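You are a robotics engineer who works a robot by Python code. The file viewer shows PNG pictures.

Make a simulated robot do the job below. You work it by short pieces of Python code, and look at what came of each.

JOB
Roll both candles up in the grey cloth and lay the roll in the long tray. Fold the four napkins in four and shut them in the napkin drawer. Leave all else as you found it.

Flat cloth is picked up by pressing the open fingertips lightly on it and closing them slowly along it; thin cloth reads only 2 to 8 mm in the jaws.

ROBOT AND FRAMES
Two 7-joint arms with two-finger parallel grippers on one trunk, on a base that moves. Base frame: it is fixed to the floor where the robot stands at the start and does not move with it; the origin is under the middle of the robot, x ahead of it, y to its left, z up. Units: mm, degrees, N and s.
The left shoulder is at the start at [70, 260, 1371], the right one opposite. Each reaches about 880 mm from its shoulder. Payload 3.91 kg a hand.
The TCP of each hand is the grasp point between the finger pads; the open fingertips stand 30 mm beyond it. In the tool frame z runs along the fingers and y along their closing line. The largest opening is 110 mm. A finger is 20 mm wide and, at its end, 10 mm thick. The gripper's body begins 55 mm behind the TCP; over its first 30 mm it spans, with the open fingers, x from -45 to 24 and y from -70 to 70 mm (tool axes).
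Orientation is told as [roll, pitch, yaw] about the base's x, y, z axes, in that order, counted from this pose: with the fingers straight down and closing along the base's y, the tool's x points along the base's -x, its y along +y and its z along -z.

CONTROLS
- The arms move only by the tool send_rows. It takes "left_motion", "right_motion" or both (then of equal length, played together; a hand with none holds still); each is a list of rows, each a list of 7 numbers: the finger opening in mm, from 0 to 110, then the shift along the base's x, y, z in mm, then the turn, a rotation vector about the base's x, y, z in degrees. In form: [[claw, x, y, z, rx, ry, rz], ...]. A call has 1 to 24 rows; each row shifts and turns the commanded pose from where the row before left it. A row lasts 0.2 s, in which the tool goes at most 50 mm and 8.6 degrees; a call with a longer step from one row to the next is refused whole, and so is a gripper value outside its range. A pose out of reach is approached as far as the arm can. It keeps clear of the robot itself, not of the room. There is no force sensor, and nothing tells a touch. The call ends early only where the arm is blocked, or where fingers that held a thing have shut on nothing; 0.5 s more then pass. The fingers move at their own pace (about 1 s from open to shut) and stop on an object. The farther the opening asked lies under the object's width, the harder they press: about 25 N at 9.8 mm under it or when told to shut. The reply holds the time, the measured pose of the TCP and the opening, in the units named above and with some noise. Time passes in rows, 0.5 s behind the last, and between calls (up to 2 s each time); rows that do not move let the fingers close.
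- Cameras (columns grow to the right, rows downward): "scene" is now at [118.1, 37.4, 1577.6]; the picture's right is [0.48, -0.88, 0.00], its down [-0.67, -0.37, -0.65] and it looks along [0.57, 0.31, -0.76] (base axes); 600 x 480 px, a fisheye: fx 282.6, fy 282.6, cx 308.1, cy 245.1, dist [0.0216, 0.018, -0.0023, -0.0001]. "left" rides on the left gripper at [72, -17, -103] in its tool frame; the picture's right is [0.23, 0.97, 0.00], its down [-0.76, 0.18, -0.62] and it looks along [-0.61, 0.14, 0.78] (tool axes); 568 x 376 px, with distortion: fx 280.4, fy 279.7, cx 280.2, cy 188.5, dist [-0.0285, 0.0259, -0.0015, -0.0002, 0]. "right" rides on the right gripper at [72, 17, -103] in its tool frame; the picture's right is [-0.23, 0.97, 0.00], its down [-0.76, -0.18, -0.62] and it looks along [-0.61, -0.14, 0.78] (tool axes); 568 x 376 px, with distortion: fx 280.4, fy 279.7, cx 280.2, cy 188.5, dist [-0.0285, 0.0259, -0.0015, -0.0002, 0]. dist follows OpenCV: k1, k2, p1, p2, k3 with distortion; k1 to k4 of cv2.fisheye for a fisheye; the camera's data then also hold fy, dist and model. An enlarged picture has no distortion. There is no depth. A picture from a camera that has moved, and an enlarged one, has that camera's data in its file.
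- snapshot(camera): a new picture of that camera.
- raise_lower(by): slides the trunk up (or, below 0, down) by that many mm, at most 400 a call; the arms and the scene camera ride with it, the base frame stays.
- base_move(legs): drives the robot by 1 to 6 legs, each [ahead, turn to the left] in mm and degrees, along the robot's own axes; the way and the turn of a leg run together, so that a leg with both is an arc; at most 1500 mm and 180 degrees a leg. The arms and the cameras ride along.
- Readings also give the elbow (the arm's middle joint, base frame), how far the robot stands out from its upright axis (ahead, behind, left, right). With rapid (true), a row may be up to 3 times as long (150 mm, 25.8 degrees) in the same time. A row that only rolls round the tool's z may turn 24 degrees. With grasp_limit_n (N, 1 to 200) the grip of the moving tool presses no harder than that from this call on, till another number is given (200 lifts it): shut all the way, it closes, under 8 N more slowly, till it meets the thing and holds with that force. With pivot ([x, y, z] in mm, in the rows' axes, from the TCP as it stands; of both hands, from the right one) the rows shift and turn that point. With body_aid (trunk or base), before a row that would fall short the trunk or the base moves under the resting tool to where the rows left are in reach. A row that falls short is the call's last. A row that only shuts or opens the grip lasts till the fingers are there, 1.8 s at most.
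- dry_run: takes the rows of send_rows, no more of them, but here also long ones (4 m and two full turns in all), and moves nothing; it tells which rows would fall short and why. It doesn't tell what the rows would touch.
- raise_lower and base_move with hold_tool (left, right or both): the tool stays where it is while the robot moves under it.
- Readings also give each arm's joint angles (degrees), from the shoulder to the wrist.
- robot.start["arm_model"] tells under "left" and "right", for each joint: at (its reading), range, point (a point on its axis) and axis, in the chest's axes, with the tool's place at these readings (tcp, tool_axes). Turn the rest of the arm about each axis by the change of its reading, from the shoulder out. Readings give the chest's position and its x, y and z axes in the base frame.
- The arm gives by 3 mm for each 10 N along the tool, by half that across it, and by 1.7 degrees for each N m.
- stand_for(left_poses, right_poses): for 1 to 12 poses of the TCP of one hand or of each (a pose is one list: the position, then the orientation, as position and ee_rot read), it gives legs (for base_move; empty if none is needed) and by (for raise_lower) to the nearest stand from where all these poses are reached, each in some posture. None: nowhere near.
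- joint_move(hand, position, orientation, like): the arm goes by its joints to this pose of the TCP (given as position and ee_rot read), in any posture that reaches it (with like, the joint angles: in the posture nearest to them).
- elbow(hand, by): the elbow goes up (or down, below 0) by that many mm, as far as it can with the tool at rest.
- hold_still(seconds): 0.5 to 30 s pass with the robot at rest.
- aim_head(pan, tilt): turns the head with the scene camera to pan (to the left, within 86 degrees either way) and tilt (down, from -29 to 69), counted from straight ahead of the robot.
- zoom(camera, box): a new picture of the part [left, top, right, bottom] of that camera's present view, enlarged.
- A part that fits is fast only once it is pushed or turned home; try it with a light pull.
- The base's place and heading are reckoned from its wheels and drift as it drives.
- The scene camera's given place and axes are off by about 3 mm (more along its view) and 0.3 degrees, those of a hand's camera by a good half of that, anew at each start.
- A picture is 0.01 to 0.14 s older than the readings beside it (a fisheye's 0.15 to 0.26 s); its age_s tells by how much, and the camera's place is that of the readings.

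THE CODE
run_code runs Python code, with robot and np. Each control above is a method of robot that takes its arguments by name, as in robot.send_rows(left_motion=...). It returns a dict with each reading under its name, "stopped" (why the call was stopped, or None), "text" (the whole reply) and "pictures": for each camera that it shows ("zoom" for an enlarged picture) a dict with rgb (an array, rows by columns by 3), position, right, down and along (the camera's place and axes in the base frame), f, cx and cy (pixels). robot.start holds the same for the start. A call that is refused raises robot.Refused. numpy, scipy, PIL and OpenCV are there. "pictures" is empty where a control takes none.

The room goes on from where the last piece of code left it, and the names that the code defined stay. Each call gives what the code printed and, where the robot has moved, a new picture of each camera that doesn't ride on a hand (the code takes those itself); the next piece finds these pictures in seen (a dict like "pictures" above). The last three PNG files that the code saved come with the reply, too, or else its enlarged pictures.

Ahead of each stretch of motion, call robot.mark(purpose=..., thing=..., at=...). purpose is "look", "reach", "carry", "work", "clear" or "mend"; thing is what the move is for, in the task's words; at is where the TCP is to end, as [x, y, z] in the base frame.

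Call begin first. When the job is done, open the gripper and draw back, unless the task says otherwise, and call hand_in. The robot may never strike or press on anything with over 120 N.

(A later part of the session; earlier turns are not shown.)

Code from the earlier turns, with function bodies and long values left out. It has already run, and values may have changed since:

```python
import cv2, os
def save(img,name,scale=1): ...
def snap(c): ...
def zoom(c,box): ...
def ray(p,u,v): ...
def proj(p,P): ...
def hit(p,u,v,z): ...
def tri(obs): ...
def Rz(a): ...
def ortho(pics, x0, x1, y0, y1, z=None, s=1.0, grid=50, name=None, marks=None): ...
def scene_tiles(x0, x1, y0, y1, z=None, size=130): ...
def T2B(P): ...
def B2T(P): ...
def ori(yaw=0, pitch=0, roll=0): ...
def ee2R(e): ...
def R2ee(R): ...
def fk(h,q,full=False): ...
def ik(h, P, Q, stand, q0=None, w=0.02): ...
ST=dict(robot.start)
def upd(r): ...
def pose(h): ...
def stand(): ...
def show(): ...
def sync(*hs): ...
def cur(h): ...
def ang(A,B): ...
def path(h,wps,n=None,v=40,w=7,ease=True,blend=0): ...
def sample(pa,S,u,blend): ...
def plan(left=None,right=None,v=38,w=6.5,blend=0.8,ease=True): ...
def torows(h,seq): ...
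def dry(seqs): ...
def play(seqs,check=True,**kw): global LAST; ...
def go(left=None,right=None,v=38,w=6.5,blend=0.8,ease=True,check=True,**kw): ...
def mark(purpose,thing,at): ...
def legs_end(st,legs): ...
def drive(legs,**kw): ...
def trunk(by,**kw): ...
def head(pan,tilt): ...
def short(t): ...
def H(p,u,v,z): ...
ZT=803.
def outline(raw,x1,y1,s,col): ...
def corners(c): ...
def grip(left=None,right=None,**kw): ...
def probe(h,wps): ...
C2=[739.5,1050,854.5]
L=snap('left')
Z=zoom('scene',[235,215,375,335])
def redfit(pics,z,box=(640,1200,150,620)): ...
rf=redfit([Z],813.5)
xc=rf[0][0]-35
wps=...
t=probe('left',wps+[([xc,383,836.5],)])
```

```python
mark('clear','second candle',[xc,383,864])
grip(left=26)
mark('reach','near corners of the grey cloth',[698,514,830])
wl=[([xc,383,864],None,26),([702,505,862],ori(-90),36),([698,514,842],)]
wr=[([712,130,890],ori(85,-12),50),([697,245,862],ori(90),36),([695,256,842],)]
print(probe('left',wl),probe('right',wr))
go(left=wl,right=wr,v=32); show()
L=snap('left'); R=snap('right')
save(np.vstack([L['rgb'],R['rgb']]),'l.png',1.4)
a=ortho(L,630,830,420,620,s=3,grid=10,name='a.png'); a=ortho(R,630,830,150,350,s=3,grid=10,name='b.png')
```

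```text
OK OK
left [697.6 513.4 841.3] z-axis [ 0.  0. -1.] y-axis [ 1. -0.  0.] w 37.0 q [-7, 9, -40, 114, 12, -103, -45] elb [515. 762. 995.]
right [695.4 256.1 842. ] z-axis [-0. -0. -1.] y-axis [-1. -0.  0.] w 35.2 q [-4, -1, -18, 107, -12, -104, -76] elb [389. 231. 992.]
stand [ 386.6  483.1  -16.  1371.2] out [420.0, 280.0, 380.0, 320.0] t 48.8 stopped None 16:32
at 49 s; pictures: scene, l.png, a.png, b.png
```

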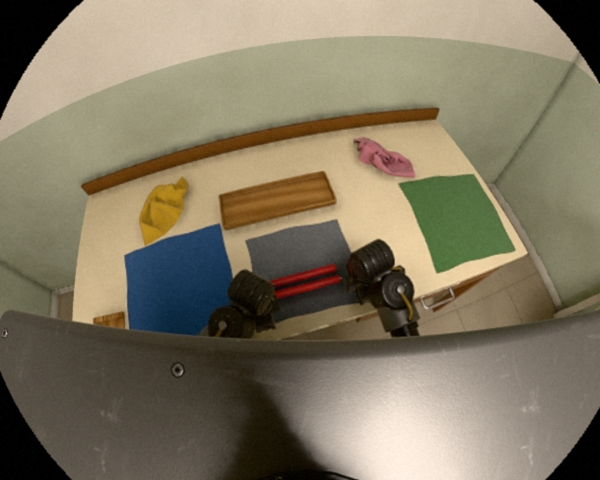

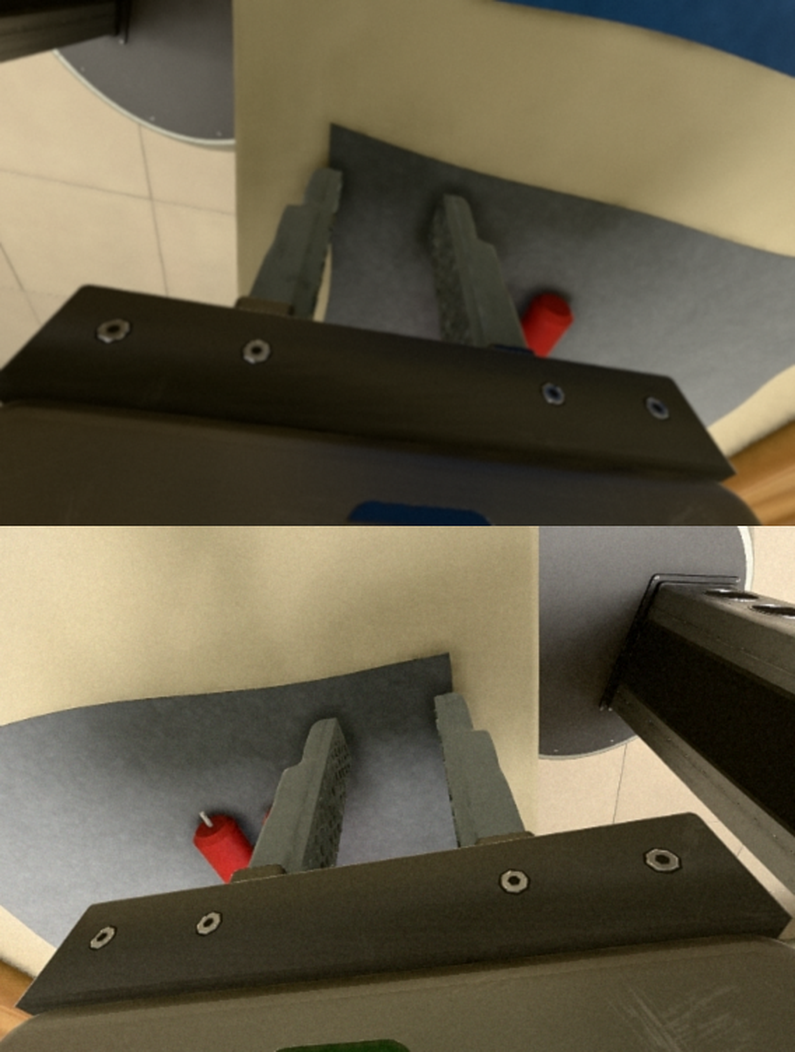

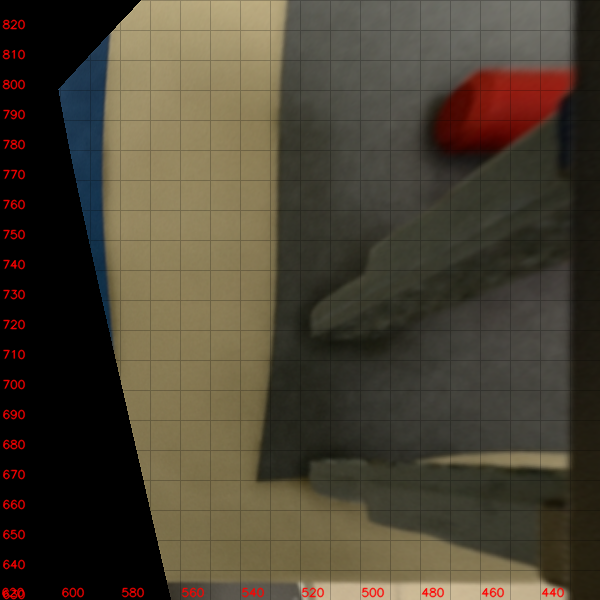

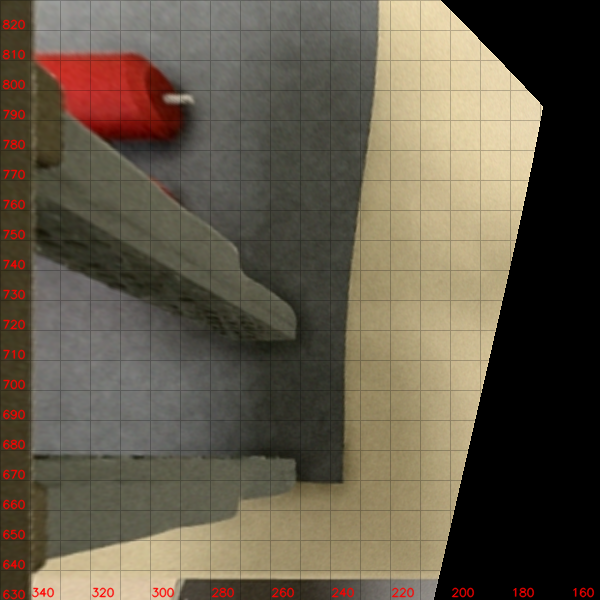

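```python
go(left=[([697,516,830.5],)],right=[([695,254,830.5],)],v=6,grasp_limit_n=200); show()
```

```text
left [696.6 515.7 831.3] z-axis [ 0.  0. -1.] y-axis [ 1. -0.  0.] w 34.1 q [-8, 9, -39, 112, 12, -101, -46] elb [511. 762. 995.]
right [695.  254.6 831.4] z-axis [-0. -0. -1.] y-axis [-1. -0.  0.] w 35.2 q [-4, -1, -18, 105, -12, -102, -76] elb [389. 229. 992.]
stand [ 386.1  483.5  -16.  1371.3] out [420.0, 280.0, 370.0, 320.0] t 50.1 stopped None 16:32
at 50 s; pictures: scene
```

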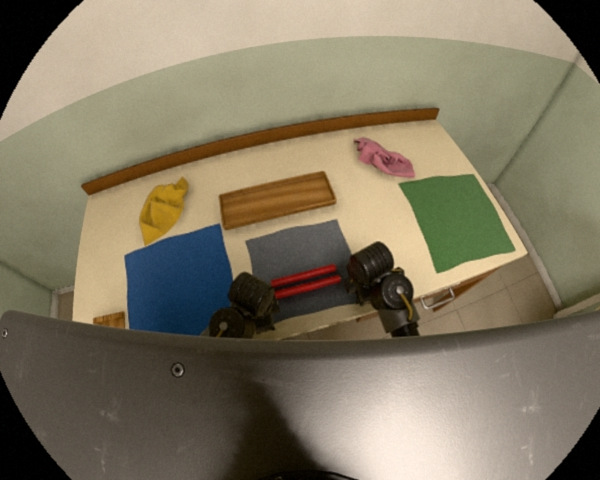

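```python
def pinch(hs,shift=None,dz=-1.0,step=5.,**kw):
    seqs={}
    n=int(np.ceil((max(cur(h)[2] for h in hs)-12)/step))
    for h in hs:
        P,Q,g=cur(h); sh=np.zeros(3) if shift is None else np.array(shift[h] if isinstance(shift,dict) else shift,float)
        P=P+[0,0,dz]; s=[(P,Q,g)] if dz else []
        for i in range(1,n+1):
            gi=g+(12-g)*i/n; s.append((P+sh*(g-gi)/g,Q,gi))
        s+= [(P+sh,Q,0.),(P+sh,Q,0.)]
        seqs[h]=s
    r=play(seqs,check=False,**kw); print({h:(ST[h+'_gripper_width'],(pose(h)[0]-cur(h)[0]).round(1).tolist()) for h in hs}); return r
def hands(name='l.png',sc=1.3):
    global L,R
    L=snap('left'); R=snap('right'); save(np.hstack([L['rgb'],R['rgb']]),name,sc)
mark('work','near edge of the grey cloth',[707,516,829.5])
pinch(['left','right'],shift=[10,0,0]); hands()
```

```text
{'left': (1.9, [-0.9, -1.2, 1.9]), 'right': (2.2, [-0.4, 0.4, 1.8])}
at 52 s; pictures: scene, l.png
```

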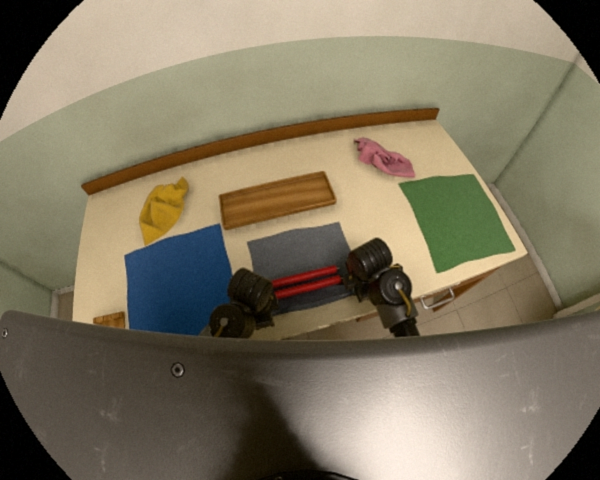

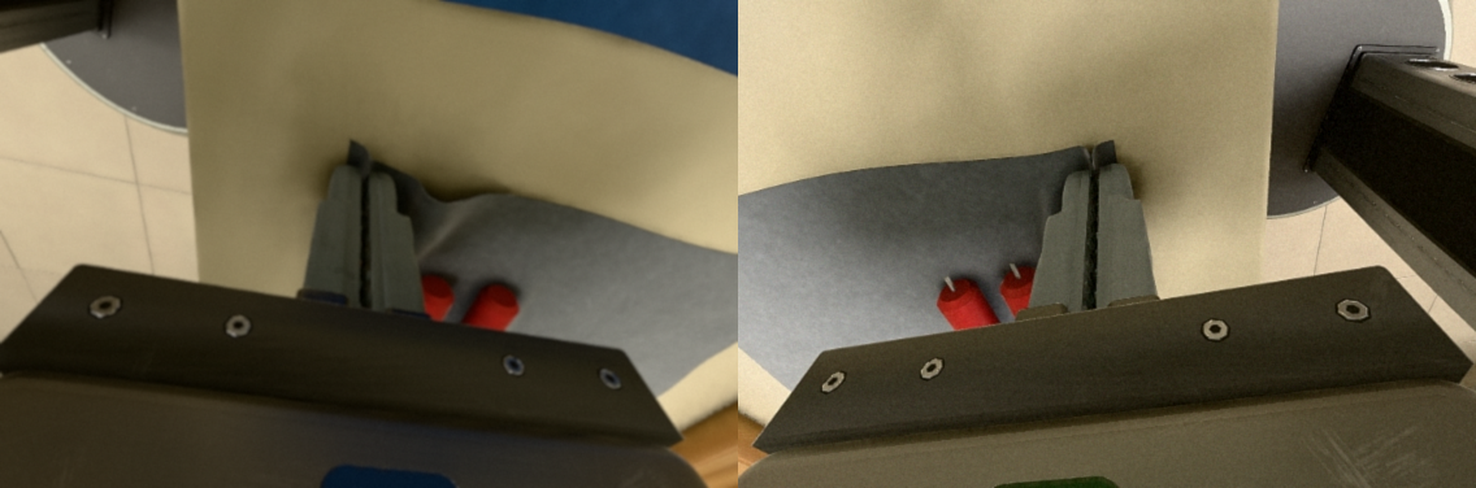

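```python
Z=zoom('scene',[235,215,375,335]); print(redfit([Z],813.5))
def both(pts,yl,yr,Ql=None,Qr=None,**kw):
    return go(left=[([p[0],yl+(p[2] if len(p)>2 else 0),p[1]],Ql) for p in pts],right=[([p[0],yr-(p[2] if len(p)>2 else 0),p[1]],Qr) for p in pts],**kw)
mark('work','grey cloth edge over the candles',[795,516,859])
both([(710,843),(720,857),(740,866),(765,863),(795,859)],517,253,v=11,blend=.5)
hands(); Z=zoom('scene',[235,215,375,335]); save(Z['rgb'],'z.png'); show()
```

```text
[(np.float64(785.4), np.float64(285.5), np.float64(475.0), np.float64(1.0), 16398), (np.float64(751.4), np.float64(285.0), np.float64(474.5), np.float64(0.6), 16791)]
left [795.1 515.6 858.8] z-axis [ 0.  0. -1.] y-axis [ 1. -0.  0.] w 1.9 q [1, 3, -27, 106, 12, -106, -59] elb [561. 711. 993.]
right [795.9 253.3 859.1] z-axis [ 0. -0. -1.] y-axis [-1. -0. -0.] w 2.2 q [10, -6, -16, 92, -12, -104, -77] elb [ 489.  233. 1007.]
stand [ 386.6  483.3  -16.  1371.2] out [520.0, 280.0, 330.0, 320.0] t 54.6 stopped None 16:33
at 55 s; pictures: scene, l.png, z.png
```

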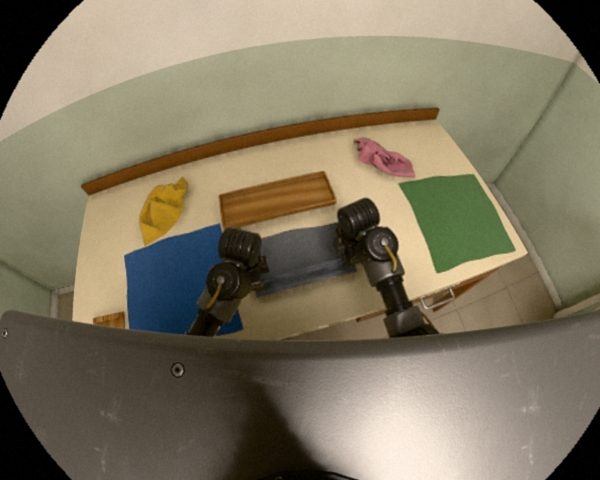

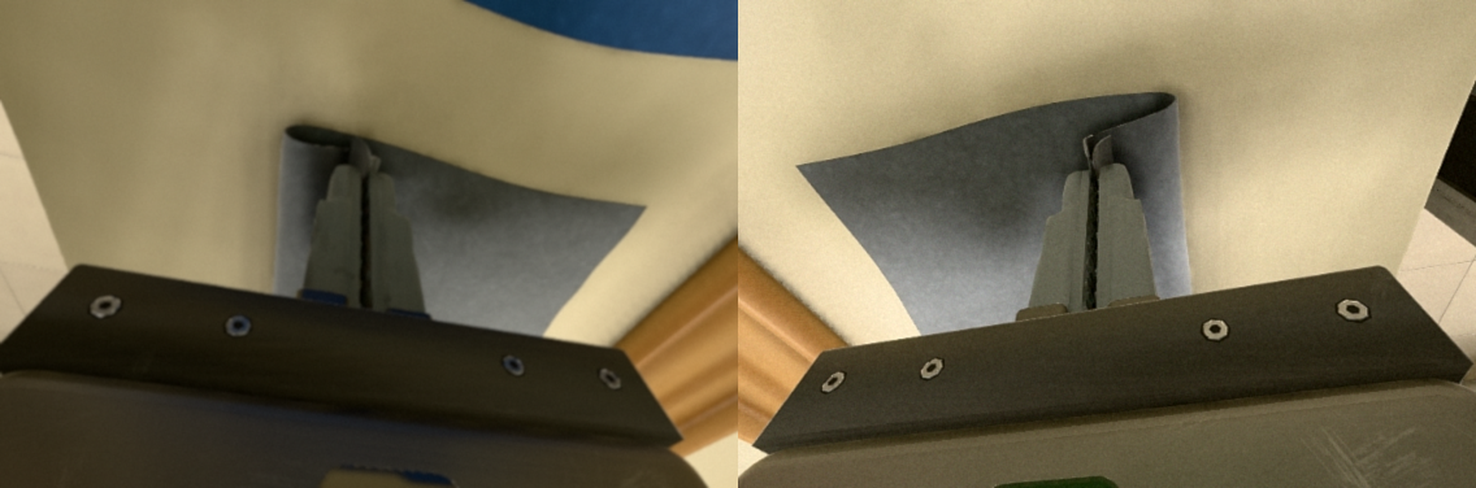

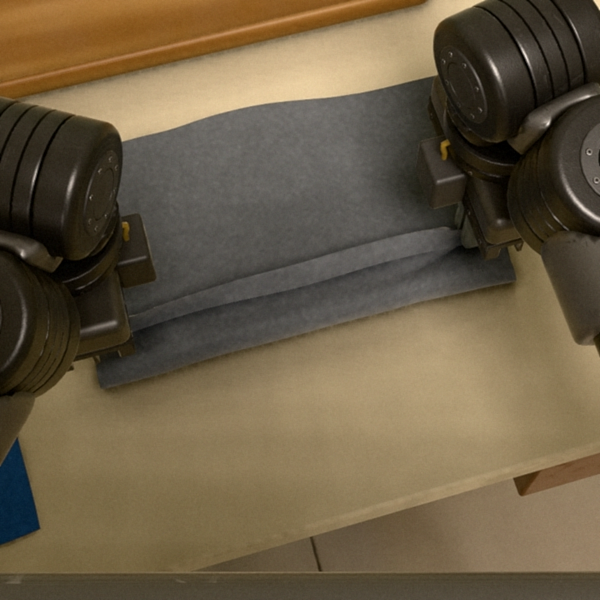

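```python
def bright(im,g=0.6): return (255*(np.asarray(im)/255.)**g).astype(np.uint8)
Z=zoom('scene',[250,245,365,320])
a=ortho(Z,700,880,210,560,z=820,s=3,grid=10,name='a.png')
Zl=zoom('left',[200,70,360,170]); Zr=zoom('right',[210,50,370,150]); save(bright(np.hstack([Zl['rgb'],Zr['rgb']])),'b.png',1.2)
```

```text
at 55 s; pictures: a.png, b.png
```

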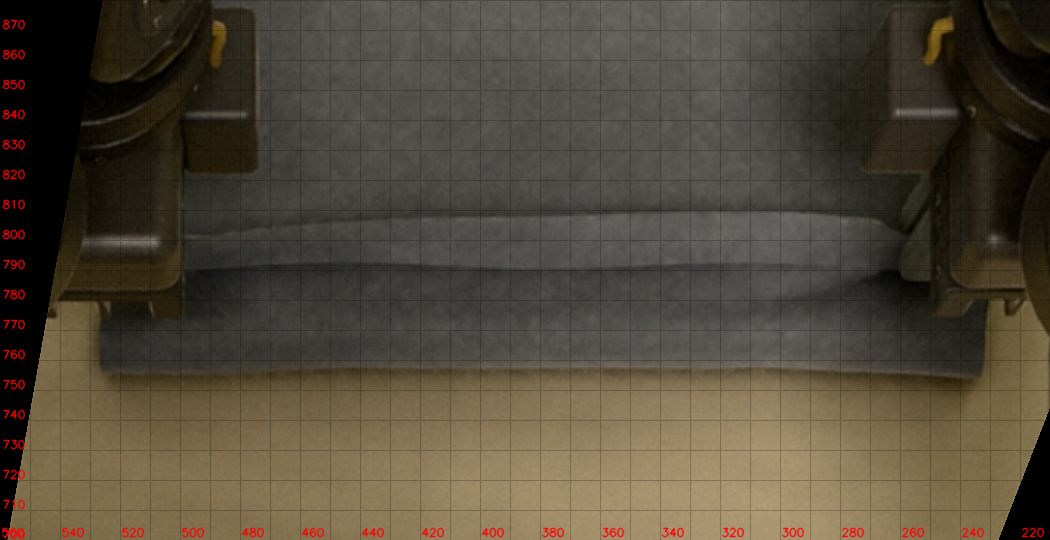

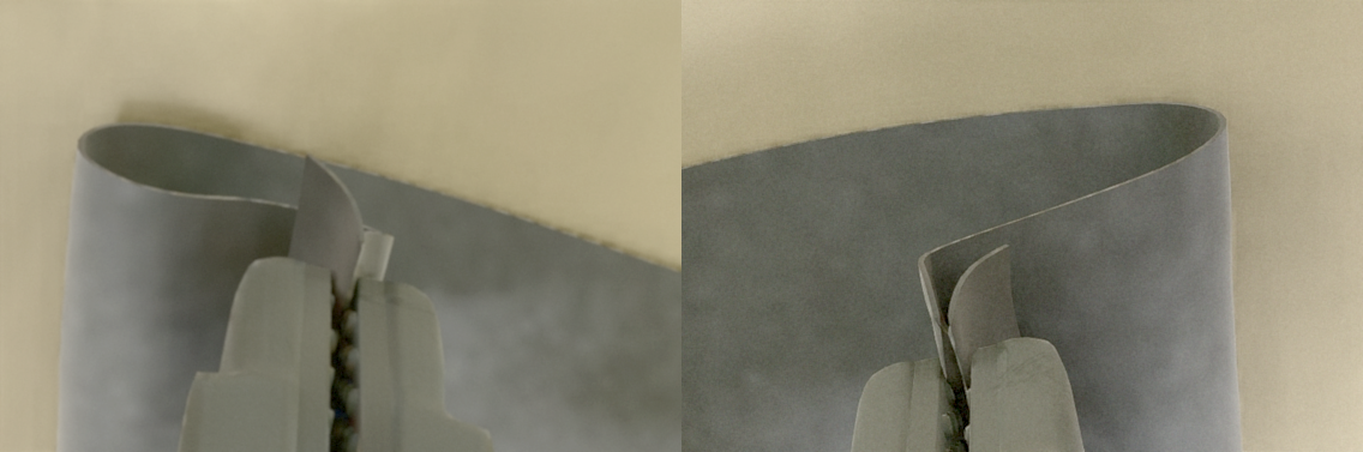

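```python
mark('work','grey cloth edge down in front of the candles',[820,516,838])
both([(808,857),(818,848),(820,838)],517,253,v=9,blend=.5)
def rollview():
    global Z,L,R
    Z=zoom('scene',[245,220,370,320]); 
    a=ortho(Z,720,990,200,570,z=815,s=2.6,grid=10,name='a.png')
    L=snap('left'); R=snap('right'); save(bright(np.hstack([L['rgb'],R['rgb']]),.75),'l.png',1.3)
rollview()
Zl=zoom('left',[200,70,360,170]); Zr=zoom('right',[210,50,370,150]); save(bright(np.hstack([Zl['rgb'],Zr['rgb']])),'b.png',1.2)
```

```text
at 56 s; pictures: scene, a.png, l.png, b.png
```

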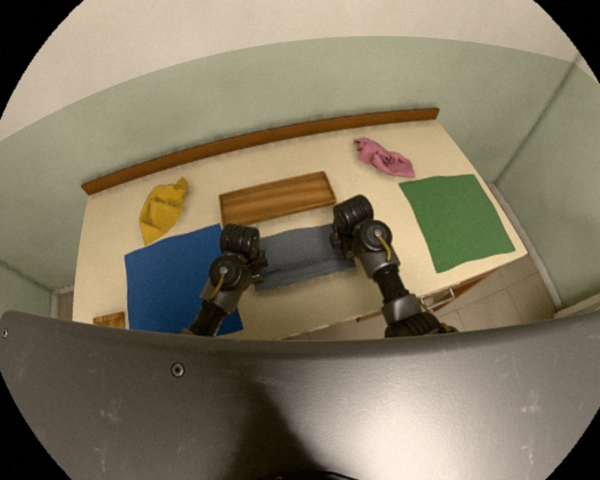

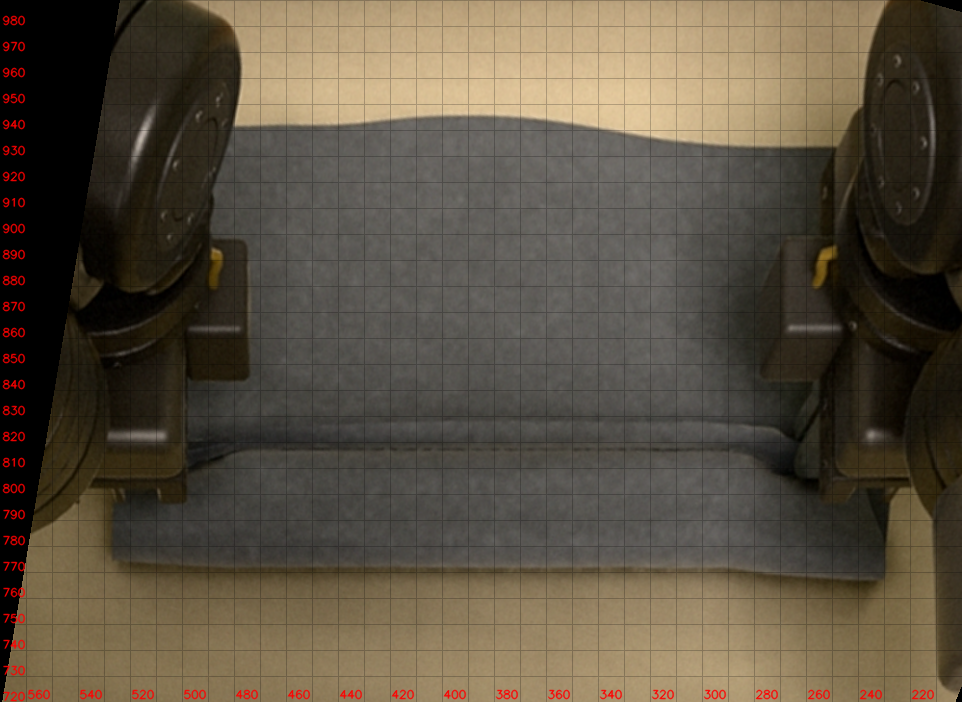

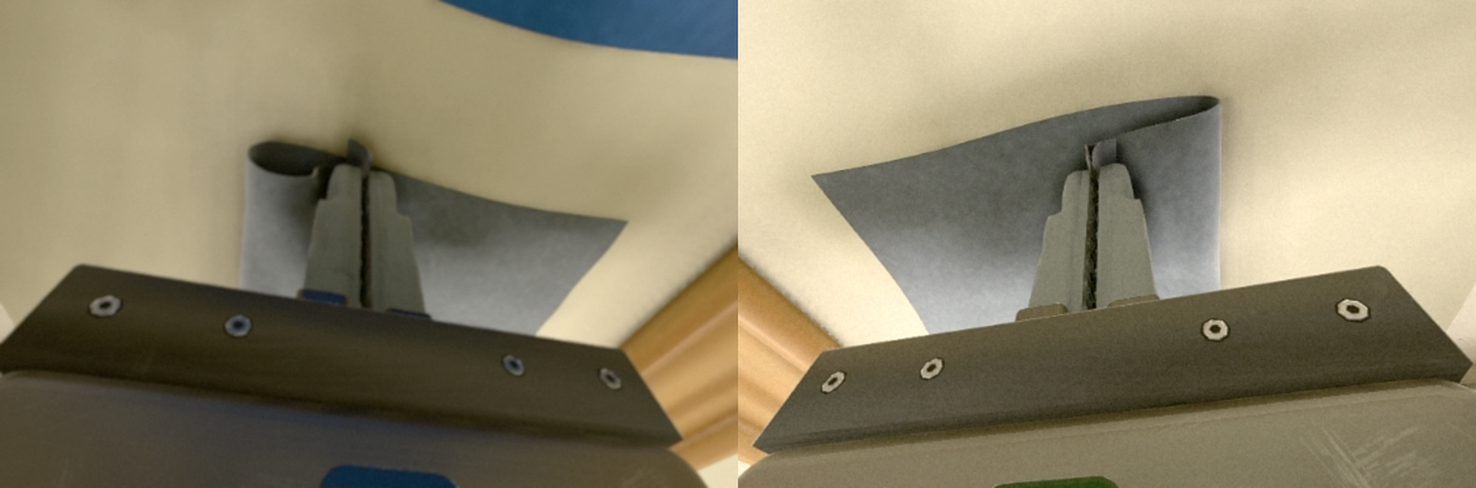

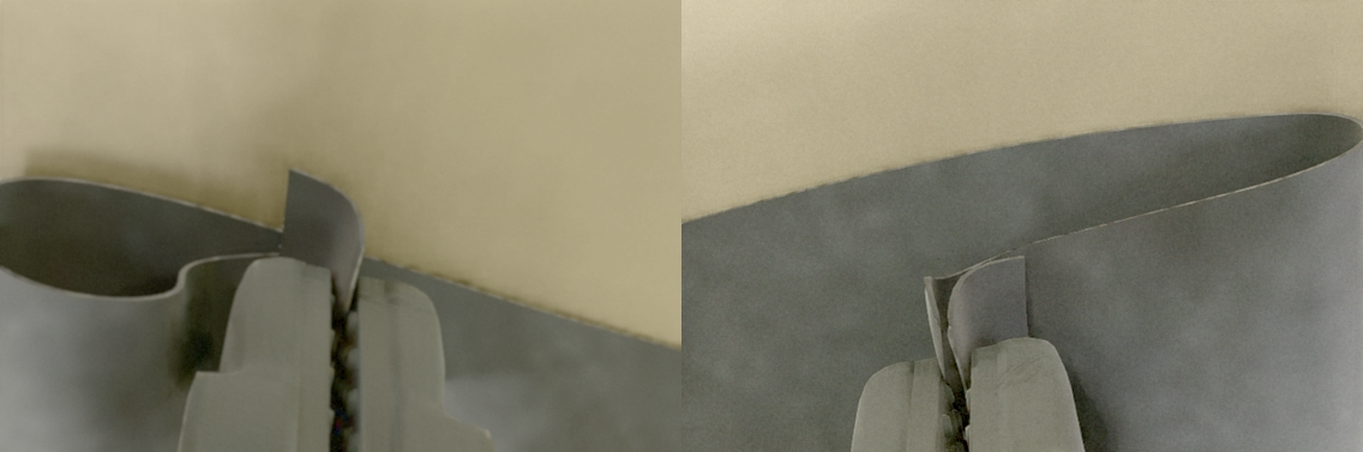

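```python
mark('clear','grey cloth edge',[822,520,870])
grip(left=16,right=16)
wl=[([823,522,868],None,20),([850,640,868],ori(-90,0,-38),100)]
wr=[([823,249,870],None,20),([790,340,878],ori(150),90),([776,381,868],ori(180),100)]
print(probe('left',wl),probe('right',wr))
mark('reach','candles in the grey cloth',[776,381,854])
go(left=wl,right=wr,v=30,w=7.5); show(); rollview()
```

```text
[848. 630. 868.] left hand would fall short: row 7, 8 (row 7: the arm would meet the robot's body; short by 12.0 mm and 4.0 degrees; another posture of the arm reaches the last pose OK
DRY: left hand would fall short: row 13, 14, 15 (row 13: the arm would meet the robot's body; short by 7.0 mm and 2.0 degrees; another posture of the arm reaches the last pose; with body_aid the robot looks for a place from which the rows are in reach)
Traceback (most recent call last):
  File "code33", line 8, in <module>
    go(left=wl,right=wr,v=30,w=7.5); show(); rollview()
    ~~^^^^^^^^^^^^^^^^^^^^^^^^^^^^^
  File "code10", line 66, in go
    return play(plan(left,right,v,w,blend,ease),check=check,**kw)
  File "code10", line 53, in play
    if 'fall short' in t and 'body_aid' not in kw: print('DRY:',t); raise RuntimeError('out of reach')
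                                                                    ^^^^^^^^^^^^^^^^^^^^^^^^^^^^^^^^^^
RuntimeError: out of reach
at 57 s; pictures: scene
```

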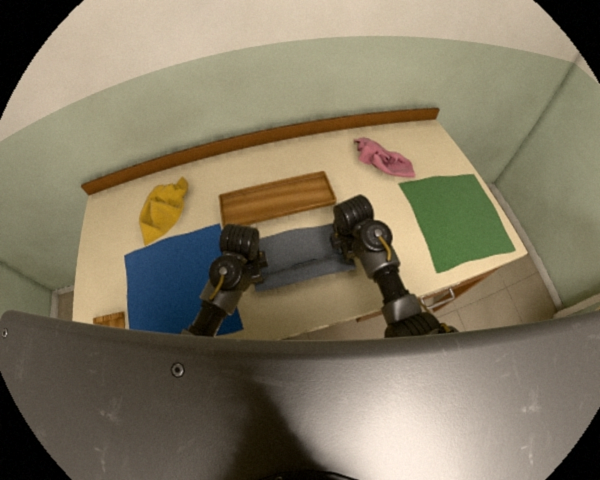

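```python
for P,o in [([850,640,868],(-90,0,-28)),([850,640,868],(-90,-15,-38)),([860,620,860],(-95,-10,-35))]:
    wl=[([823,522,868],None,20),(P,ori(*o),100)]; t=probe('left',wl); print(P,o,t)
    if t=='OK' and o[2]<-30: break
if t=='OK':
    go(left=wl,right=wr,v=30,w=7.5); show(); rollview()
```

```text
[850, 640, 868] (-90, 0, -28) OK
[850, 640, 868] (-90, -15, -38) [848. 632. 868.] left hand would fall short: row 8, 9 (row 8: the arm would meet the robot's body; short by 9.0 mm and 3.0 degrees; another posture of the arm reaches the last pose
[860, 620, 860] (-95, -10, -35) [860. 620. 860.] left hand would fall short: row 8 (row 8: the arm would meet the robot's body; short by 7.0 mm and 2.0 degrees; another posture of the arm reaches the last pose
at 57 s; pictures: scene
```

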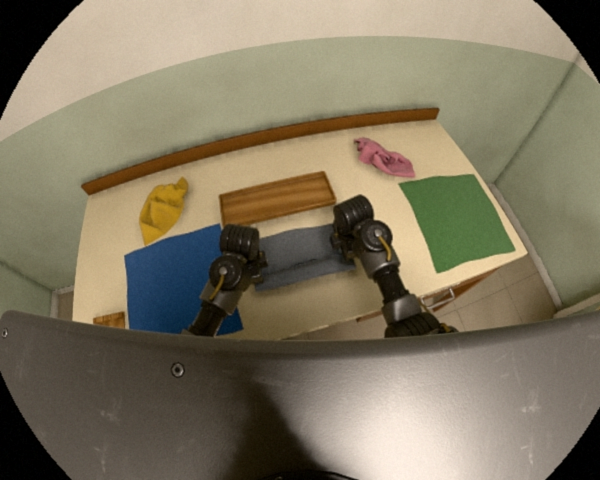

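```python
wl=[([823,522,868],None,20),([850,610,850],ori(-90,0,-30),105)]
if probe('left',wl)!='OK': wl=[([823,522,868],None,20),([850,620,855],ori(-90,0,-28),105)]
go(left=wl,right=wr,v=30,w=7.5); show(); rollview()
```

```text
left [849.5 608.1 849.7] z-axis [-0.   -0.5  -0.87] y-axis [ 1.  0. -0.] w 104.6 q [6, -9, 14, 98, 62, -112, -148] elb [ 578.  645. 1002.]
right [776.2 381.3 868.4] z-axis [ 0.01 -0.   -1.  ] y-axis [ 0. -1.  0.] w 99.3 q [11, -8, -40, 91, 5, -104, -160] elb [ 495.  256. 1011.]
stand [ 386.3  483.1  -16.  1370.9] out [500.0, 280.0, 400.0, 320.0] t 62.3 stopped None 16:35
at 62 s; pictures: scene, a.png, l.png
```

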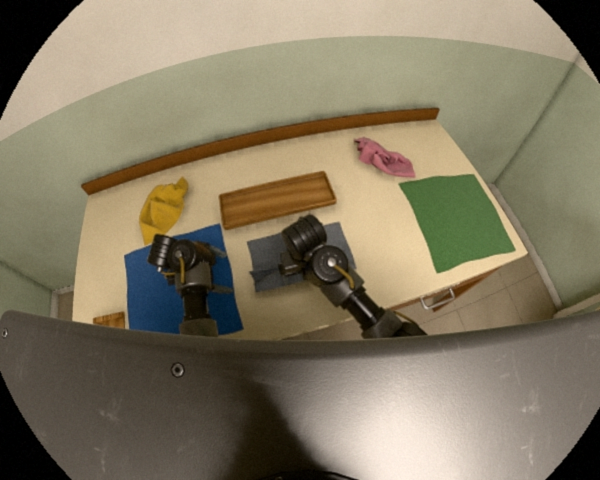

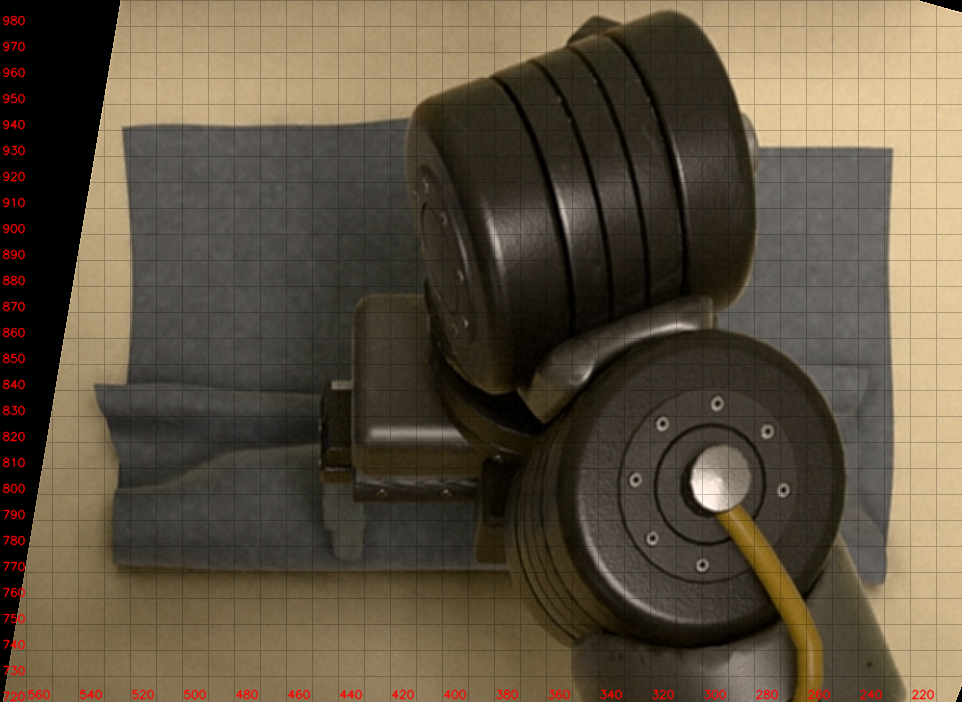

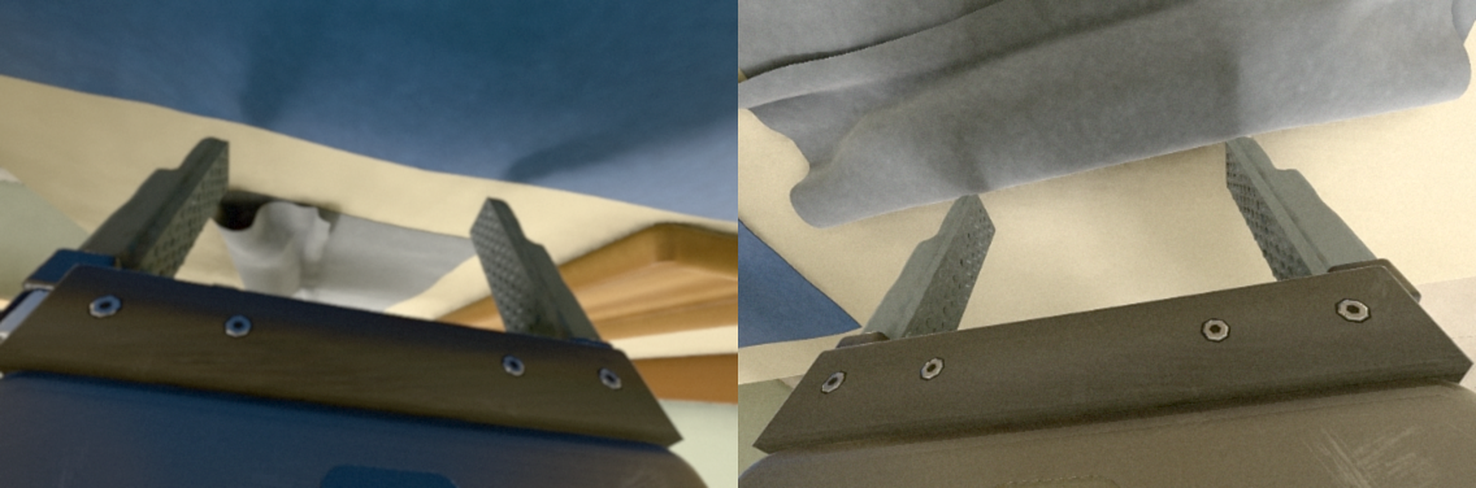

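```python
go(right=[([777,381,852],)],v=8); print((pose('right')[0]-cur('right')[0]).round(1))
def endview(box=(130,120,400,260)):
    Zl=zoom('left',box); R=snap('right')
    save(bright(np.hstack([cv2.resize(Zl['rgb'],(568,376)),R['rgb']])[::-1,::-1],.75),'l.png',1.35)
endview()
```

```text
[0.2 0.2 0.4]
at 63 s; pictures: scene, l.png
```

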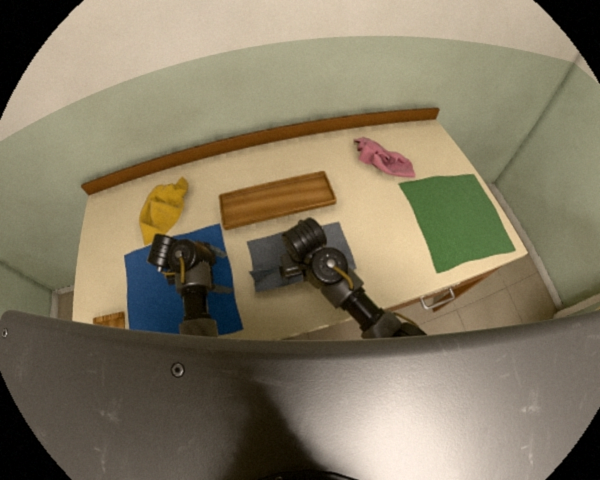

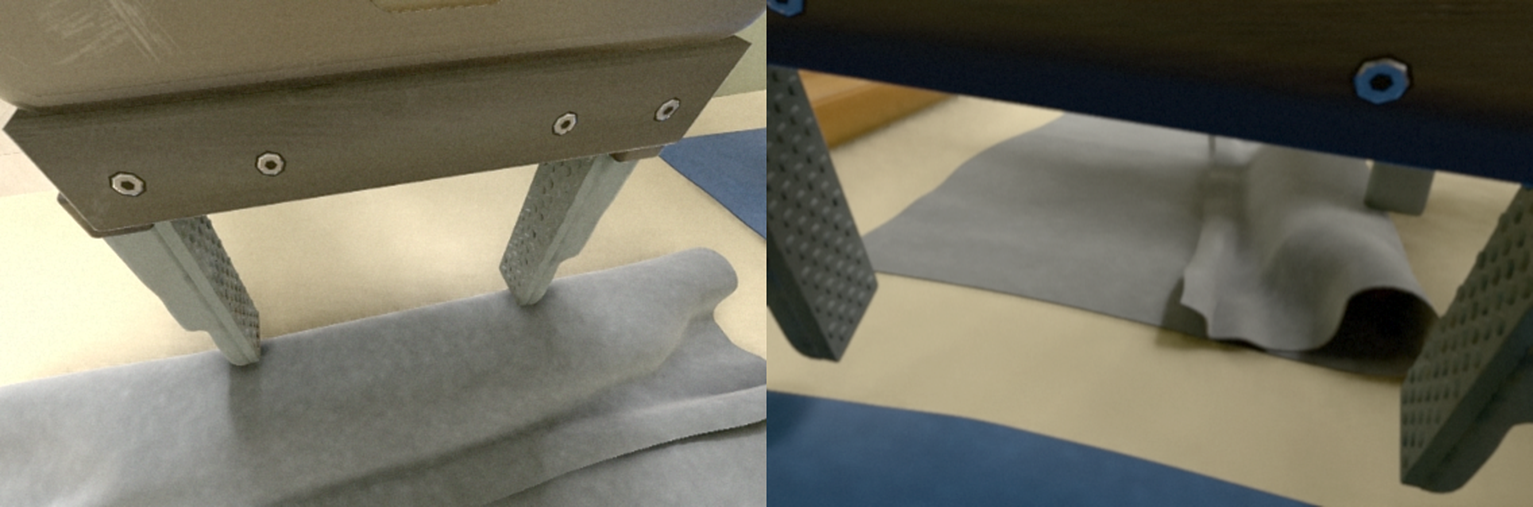

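```python
mark('work','roll the candles up in the grey cloth',[815,381,850.5])
go(right=[([778,381,850.5],),([813,381,850.5],)],v=7,blend=0); print((pose('right')[0]-cur('right')[0]).round(1))
endview(); Z=zoom('scene',[245,220,370,320]); a=ortho(Z,720,990,200,570,z=815,s=2.6,grid=10,name='a.png')
```

```text
DRY: right hand would fall short: row 2, 3, 4, 5, 6, 7 (row 2: the arm would meet the robot's body; short by 6.0 mm and 0.0 degrees; another posture of the arm reaches the last pose; with body_aid the robot looks for a place from which the rows are in reach)
Traceback (most recent call last):
  File "code37", line 3, in <module>
    go(right=[([778,381,850.5],),([813,381,850.5],)],v=7,blend=0); print((pose('right')[0]-cur('right')[0]).round(1))
    ~~^^^^^^^^^^^^^^^^^^^^^^^^^^^^^^^^^^^^^^^^^^^^^^^^^^^^^^^^^^^
  File "code10", line 66, in go
    return play(plan(left,right,v,w,blend,ease),check=check,**kw)
  File "code10", line 53, in play
    if 'fall short' in t and 'body_aid' not in kw: print('DRY:',t); raise RuntimeError('out of reach')
                                                                    ^^^^^^^^^^^^^^^^^^^^^^^^^^^^^^^^^^
RuntimeError: out of reach
at 63 s; pictures: scene
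```

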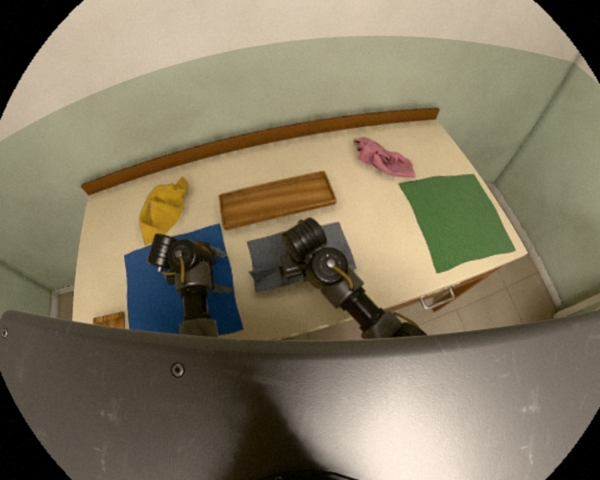

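```python
r=upd(robot.elbow(hand='right',by=45)); show()
print(probe('right',[([778,381,850.5],),([900,381,850.5],),([980,381,855],)]))
```

```text
left [849.6 608.4 849.6] z-axis [-0.   -0.5  -0.87] y-axis [ 1.  0. -0.] w 104.6 q [6, -9, 14, 98, 62, -112, -147] elb [ 578.  645. 1002.]
right [777.1 381.3 852.4] z-axis [ 0.01 -0.   -1.  ] y-axis [-0. -1.  0.] w 99.2 q [11, -8, -40, 88, 4, -102, -160] elb [ 493.  257. 1010.]
stand [ 386.5  483.4  -16.  1370.9] out [500.0, 280.0, 400.0, 320.0] t 63.9 stopped None 16:37
[793. 381. 851.] ight hand would fall short: row 1, 2, 3, 4, 5, 6, 7 (row 1: the arm would meet the robot's body; short by 16.0 mm and 0.0 degrees; the last pose is in reach with the trunk moved by -200.0 mm
at 64 s; pictures: scene
```

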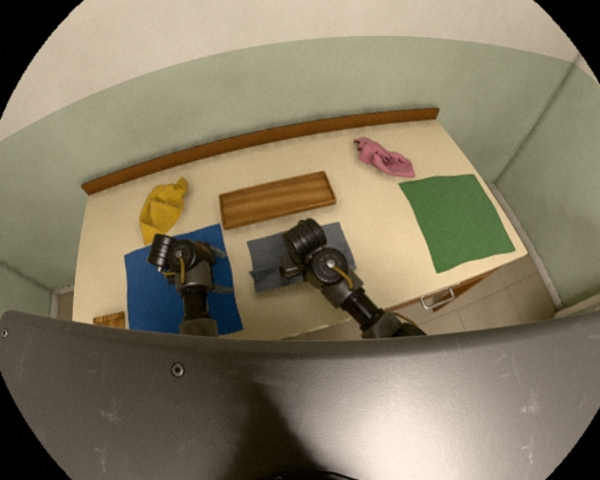

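```python
print(r['text'][-300:])
for hd in (0,5,10):
    st=(386.5,483.4,hd,1371)
    P,Q=pose('left'); q,e=ik('left',P,Q,st,ST['left_joint angles']); print(hd,'L',q.round(),round(e,1))
    q=ST['right_joint angles']
    for P in ([777,381,852],[900,381,852],[990,381,855]):
        q,e=ik('right',P,ori(180),st,q); print('   R',q.round(),round(e,1))
```

```text
s the arm can: row 1
trunk travel left (down, up): [-881.0, 59.0]
robot x, y, heading: [207.7, 579.8, 3.0]
stands out: [500.0, 280.0, 400.0, 320.0]
chest position: [208.3, 582.8, 1370.9]
chest axes: [[0.9983, 0.058, -0.0001], [-0.058, 0.9983, 0.0], [0.0001, 0.0001, 1.0]]
head pan, tilt: [-0.1, 62.0]
0 L [  14.  -16.    4.   84.   58. -105. -147.] 0.0
   R [   4.    1.  -30.  102.    9. -105. -159.] 0.0
   R [  19.   -6.  -20.   78.    6.  -99. -165.] 0.0
   R [  35.  -10.  -14.   52.    4.  -89. -167.] 0.0
5 L [  17.  -20.    2.   79.   56. -103. -147.] 0.0
   R [   1.    3.  -27.  105.   11. -105. -158.] 0.0
   R [  16.   -3.  -17.   84.    8. -100. -166.] 0.0
   R [  31.   -6.  -11.   61.    6.  -92. -168.] 0.0
10 L [  24.  -21.   -3.   66.   82. -102. -170.] 4.5
   R [  -3.    5.  -23.  109.   12. -105. -158.] 0.0
   R [  13.   -1.  -13.   89.   10. -102. -167.] 0.0
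   R [  27.   -3.   -7.   68.    8.  -95. -170.] 0.0
at 64 s; pictures: none, as the robot has not moved
```

```python
mark('work','roll the candles up in the grey cloth',[813,381,850.5])
drive([[0,21]],hold_tool='right'); head(-12,62); show()
print(probe('right',[([778,381,850.5],),([900,381,850.5],),([980,381,855],)]))
def zoomT(cam,x0,x1,y0,y1,z=None,pad=4):
    S=snap(cam); z=ZT if z is None else z
    uv=proj(S,T2B([[x,y,z] for x in(x0,x1) for y in(y0,y1)])); h,w=S['rgb'].shape[:2]
    lo=np.maximum(uv.min(0)-pad,0); hi=np.minimum(uv.max(0)+pad,[w,h])
    return zoom(cam,[lo[0],lo[1],hi[0],hi[1]])
def rollview():
    global Z
    Z=zoomT('scene',740,980,210,550); ortho(Z,740,1010,200,570,z=815,s=2.4,grid=10,name='a.png')
    Zl=zoomT('left',760,960,400,560,815); R=snap('right')
    save(bright(np.hstack([cv2.resize(Zl['rgb'],(568,376)),R['rgb']])[::-1,::-1],.75),'l.png',1.35)
rollview()
```

```text
left [774.6 765.8 849.6] z-axis [ 0.18 -0.47 -0.87] y-axis [ 0.93  0.36 -0.  ] w 104.6 q [6, -9, 14, 98, 62, -112, -147] elb [ 508.  701. 1002.]
right [777.5 380.5 852.4] z-axis [ 0.  0. -1.] y-axis [ 0. -1. -0.] w 99.3 q [1, 4, -30, 106, 16, -105, -161] elb [516. 222. 993.]
stand [ 386.4  483.4    5.2 1370.6] out [480.0, 280.0, 400.0, 340.0] t 68.9 stopped None 16:38
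OK
at 69 s; pictures: scene, a.png, l.png
```

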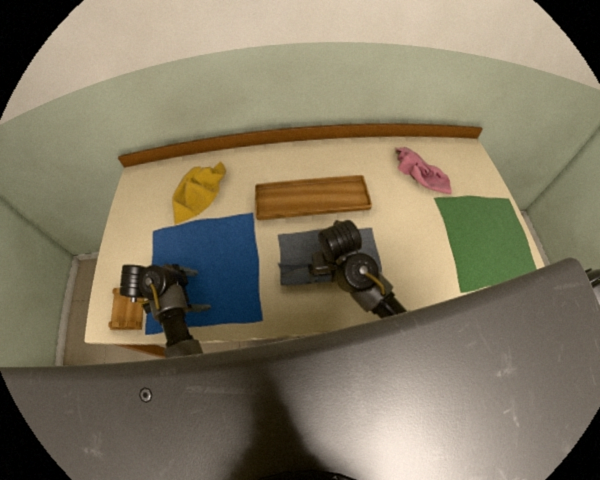

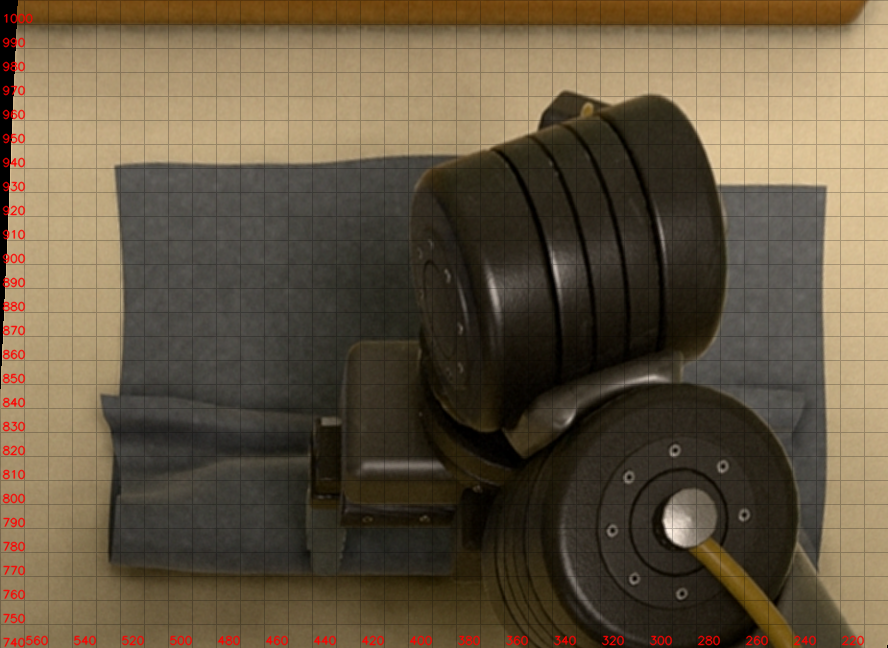

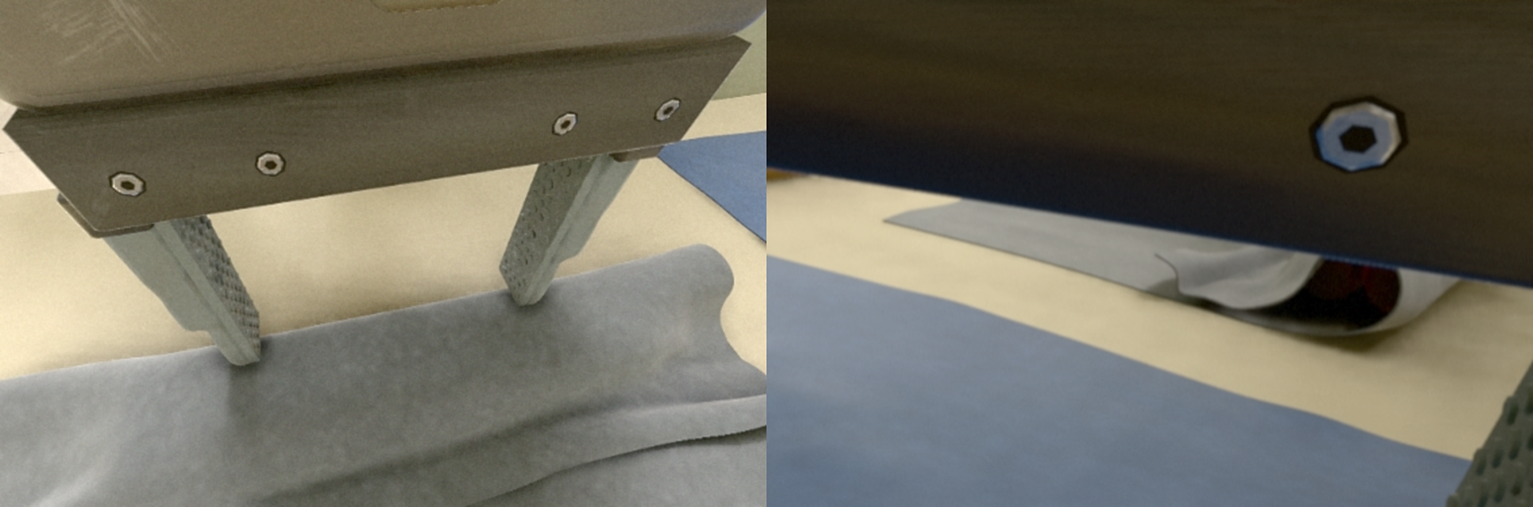

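```python
go(right=[([778,381,850.3],),([814,381,850.3],)],v=7,blend=0); print((pose('right')[0]-cur('right')[0]).round(1))
rollview()
```

```text
[-0.   0.1  1.9]
at 71 s; pictures: scene, a.png, l.png
```

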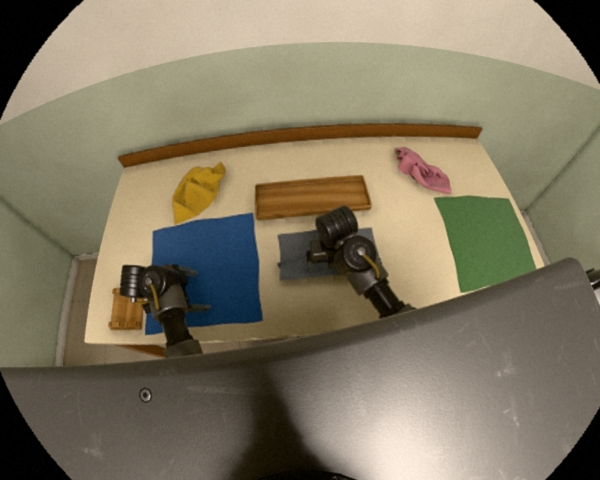

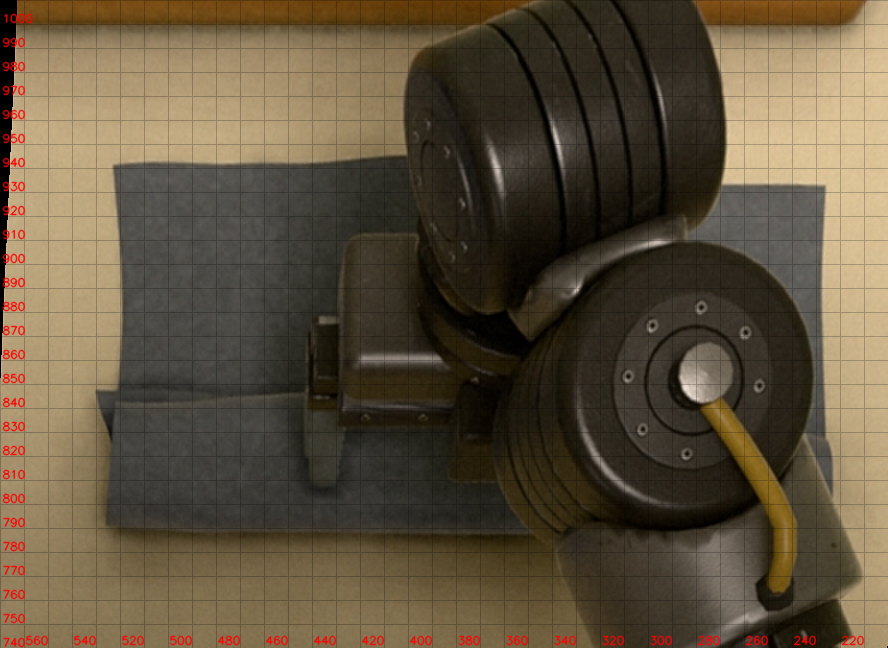

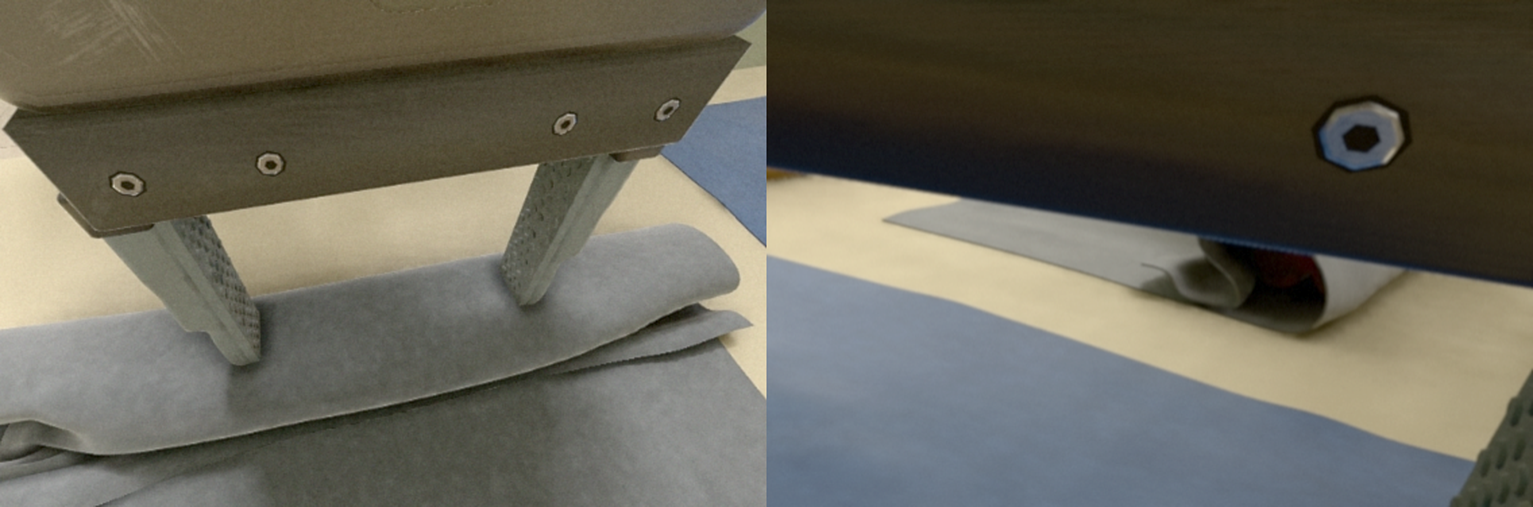

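```python
mark('work','roll the candles up in the grey cloth',[840,381,851])
go(right=[([840,381,851],)],v=9,blend=0); print((pose('right')[0]-cur('right')[0]).round(1))
go(right=[([840,381,864],),([808,381,864],)],v=16,blend=.5)
rollview()
```

```text
[-0.  0.  2.]
at 73 s; pictures: scene, a.png, l.png
```

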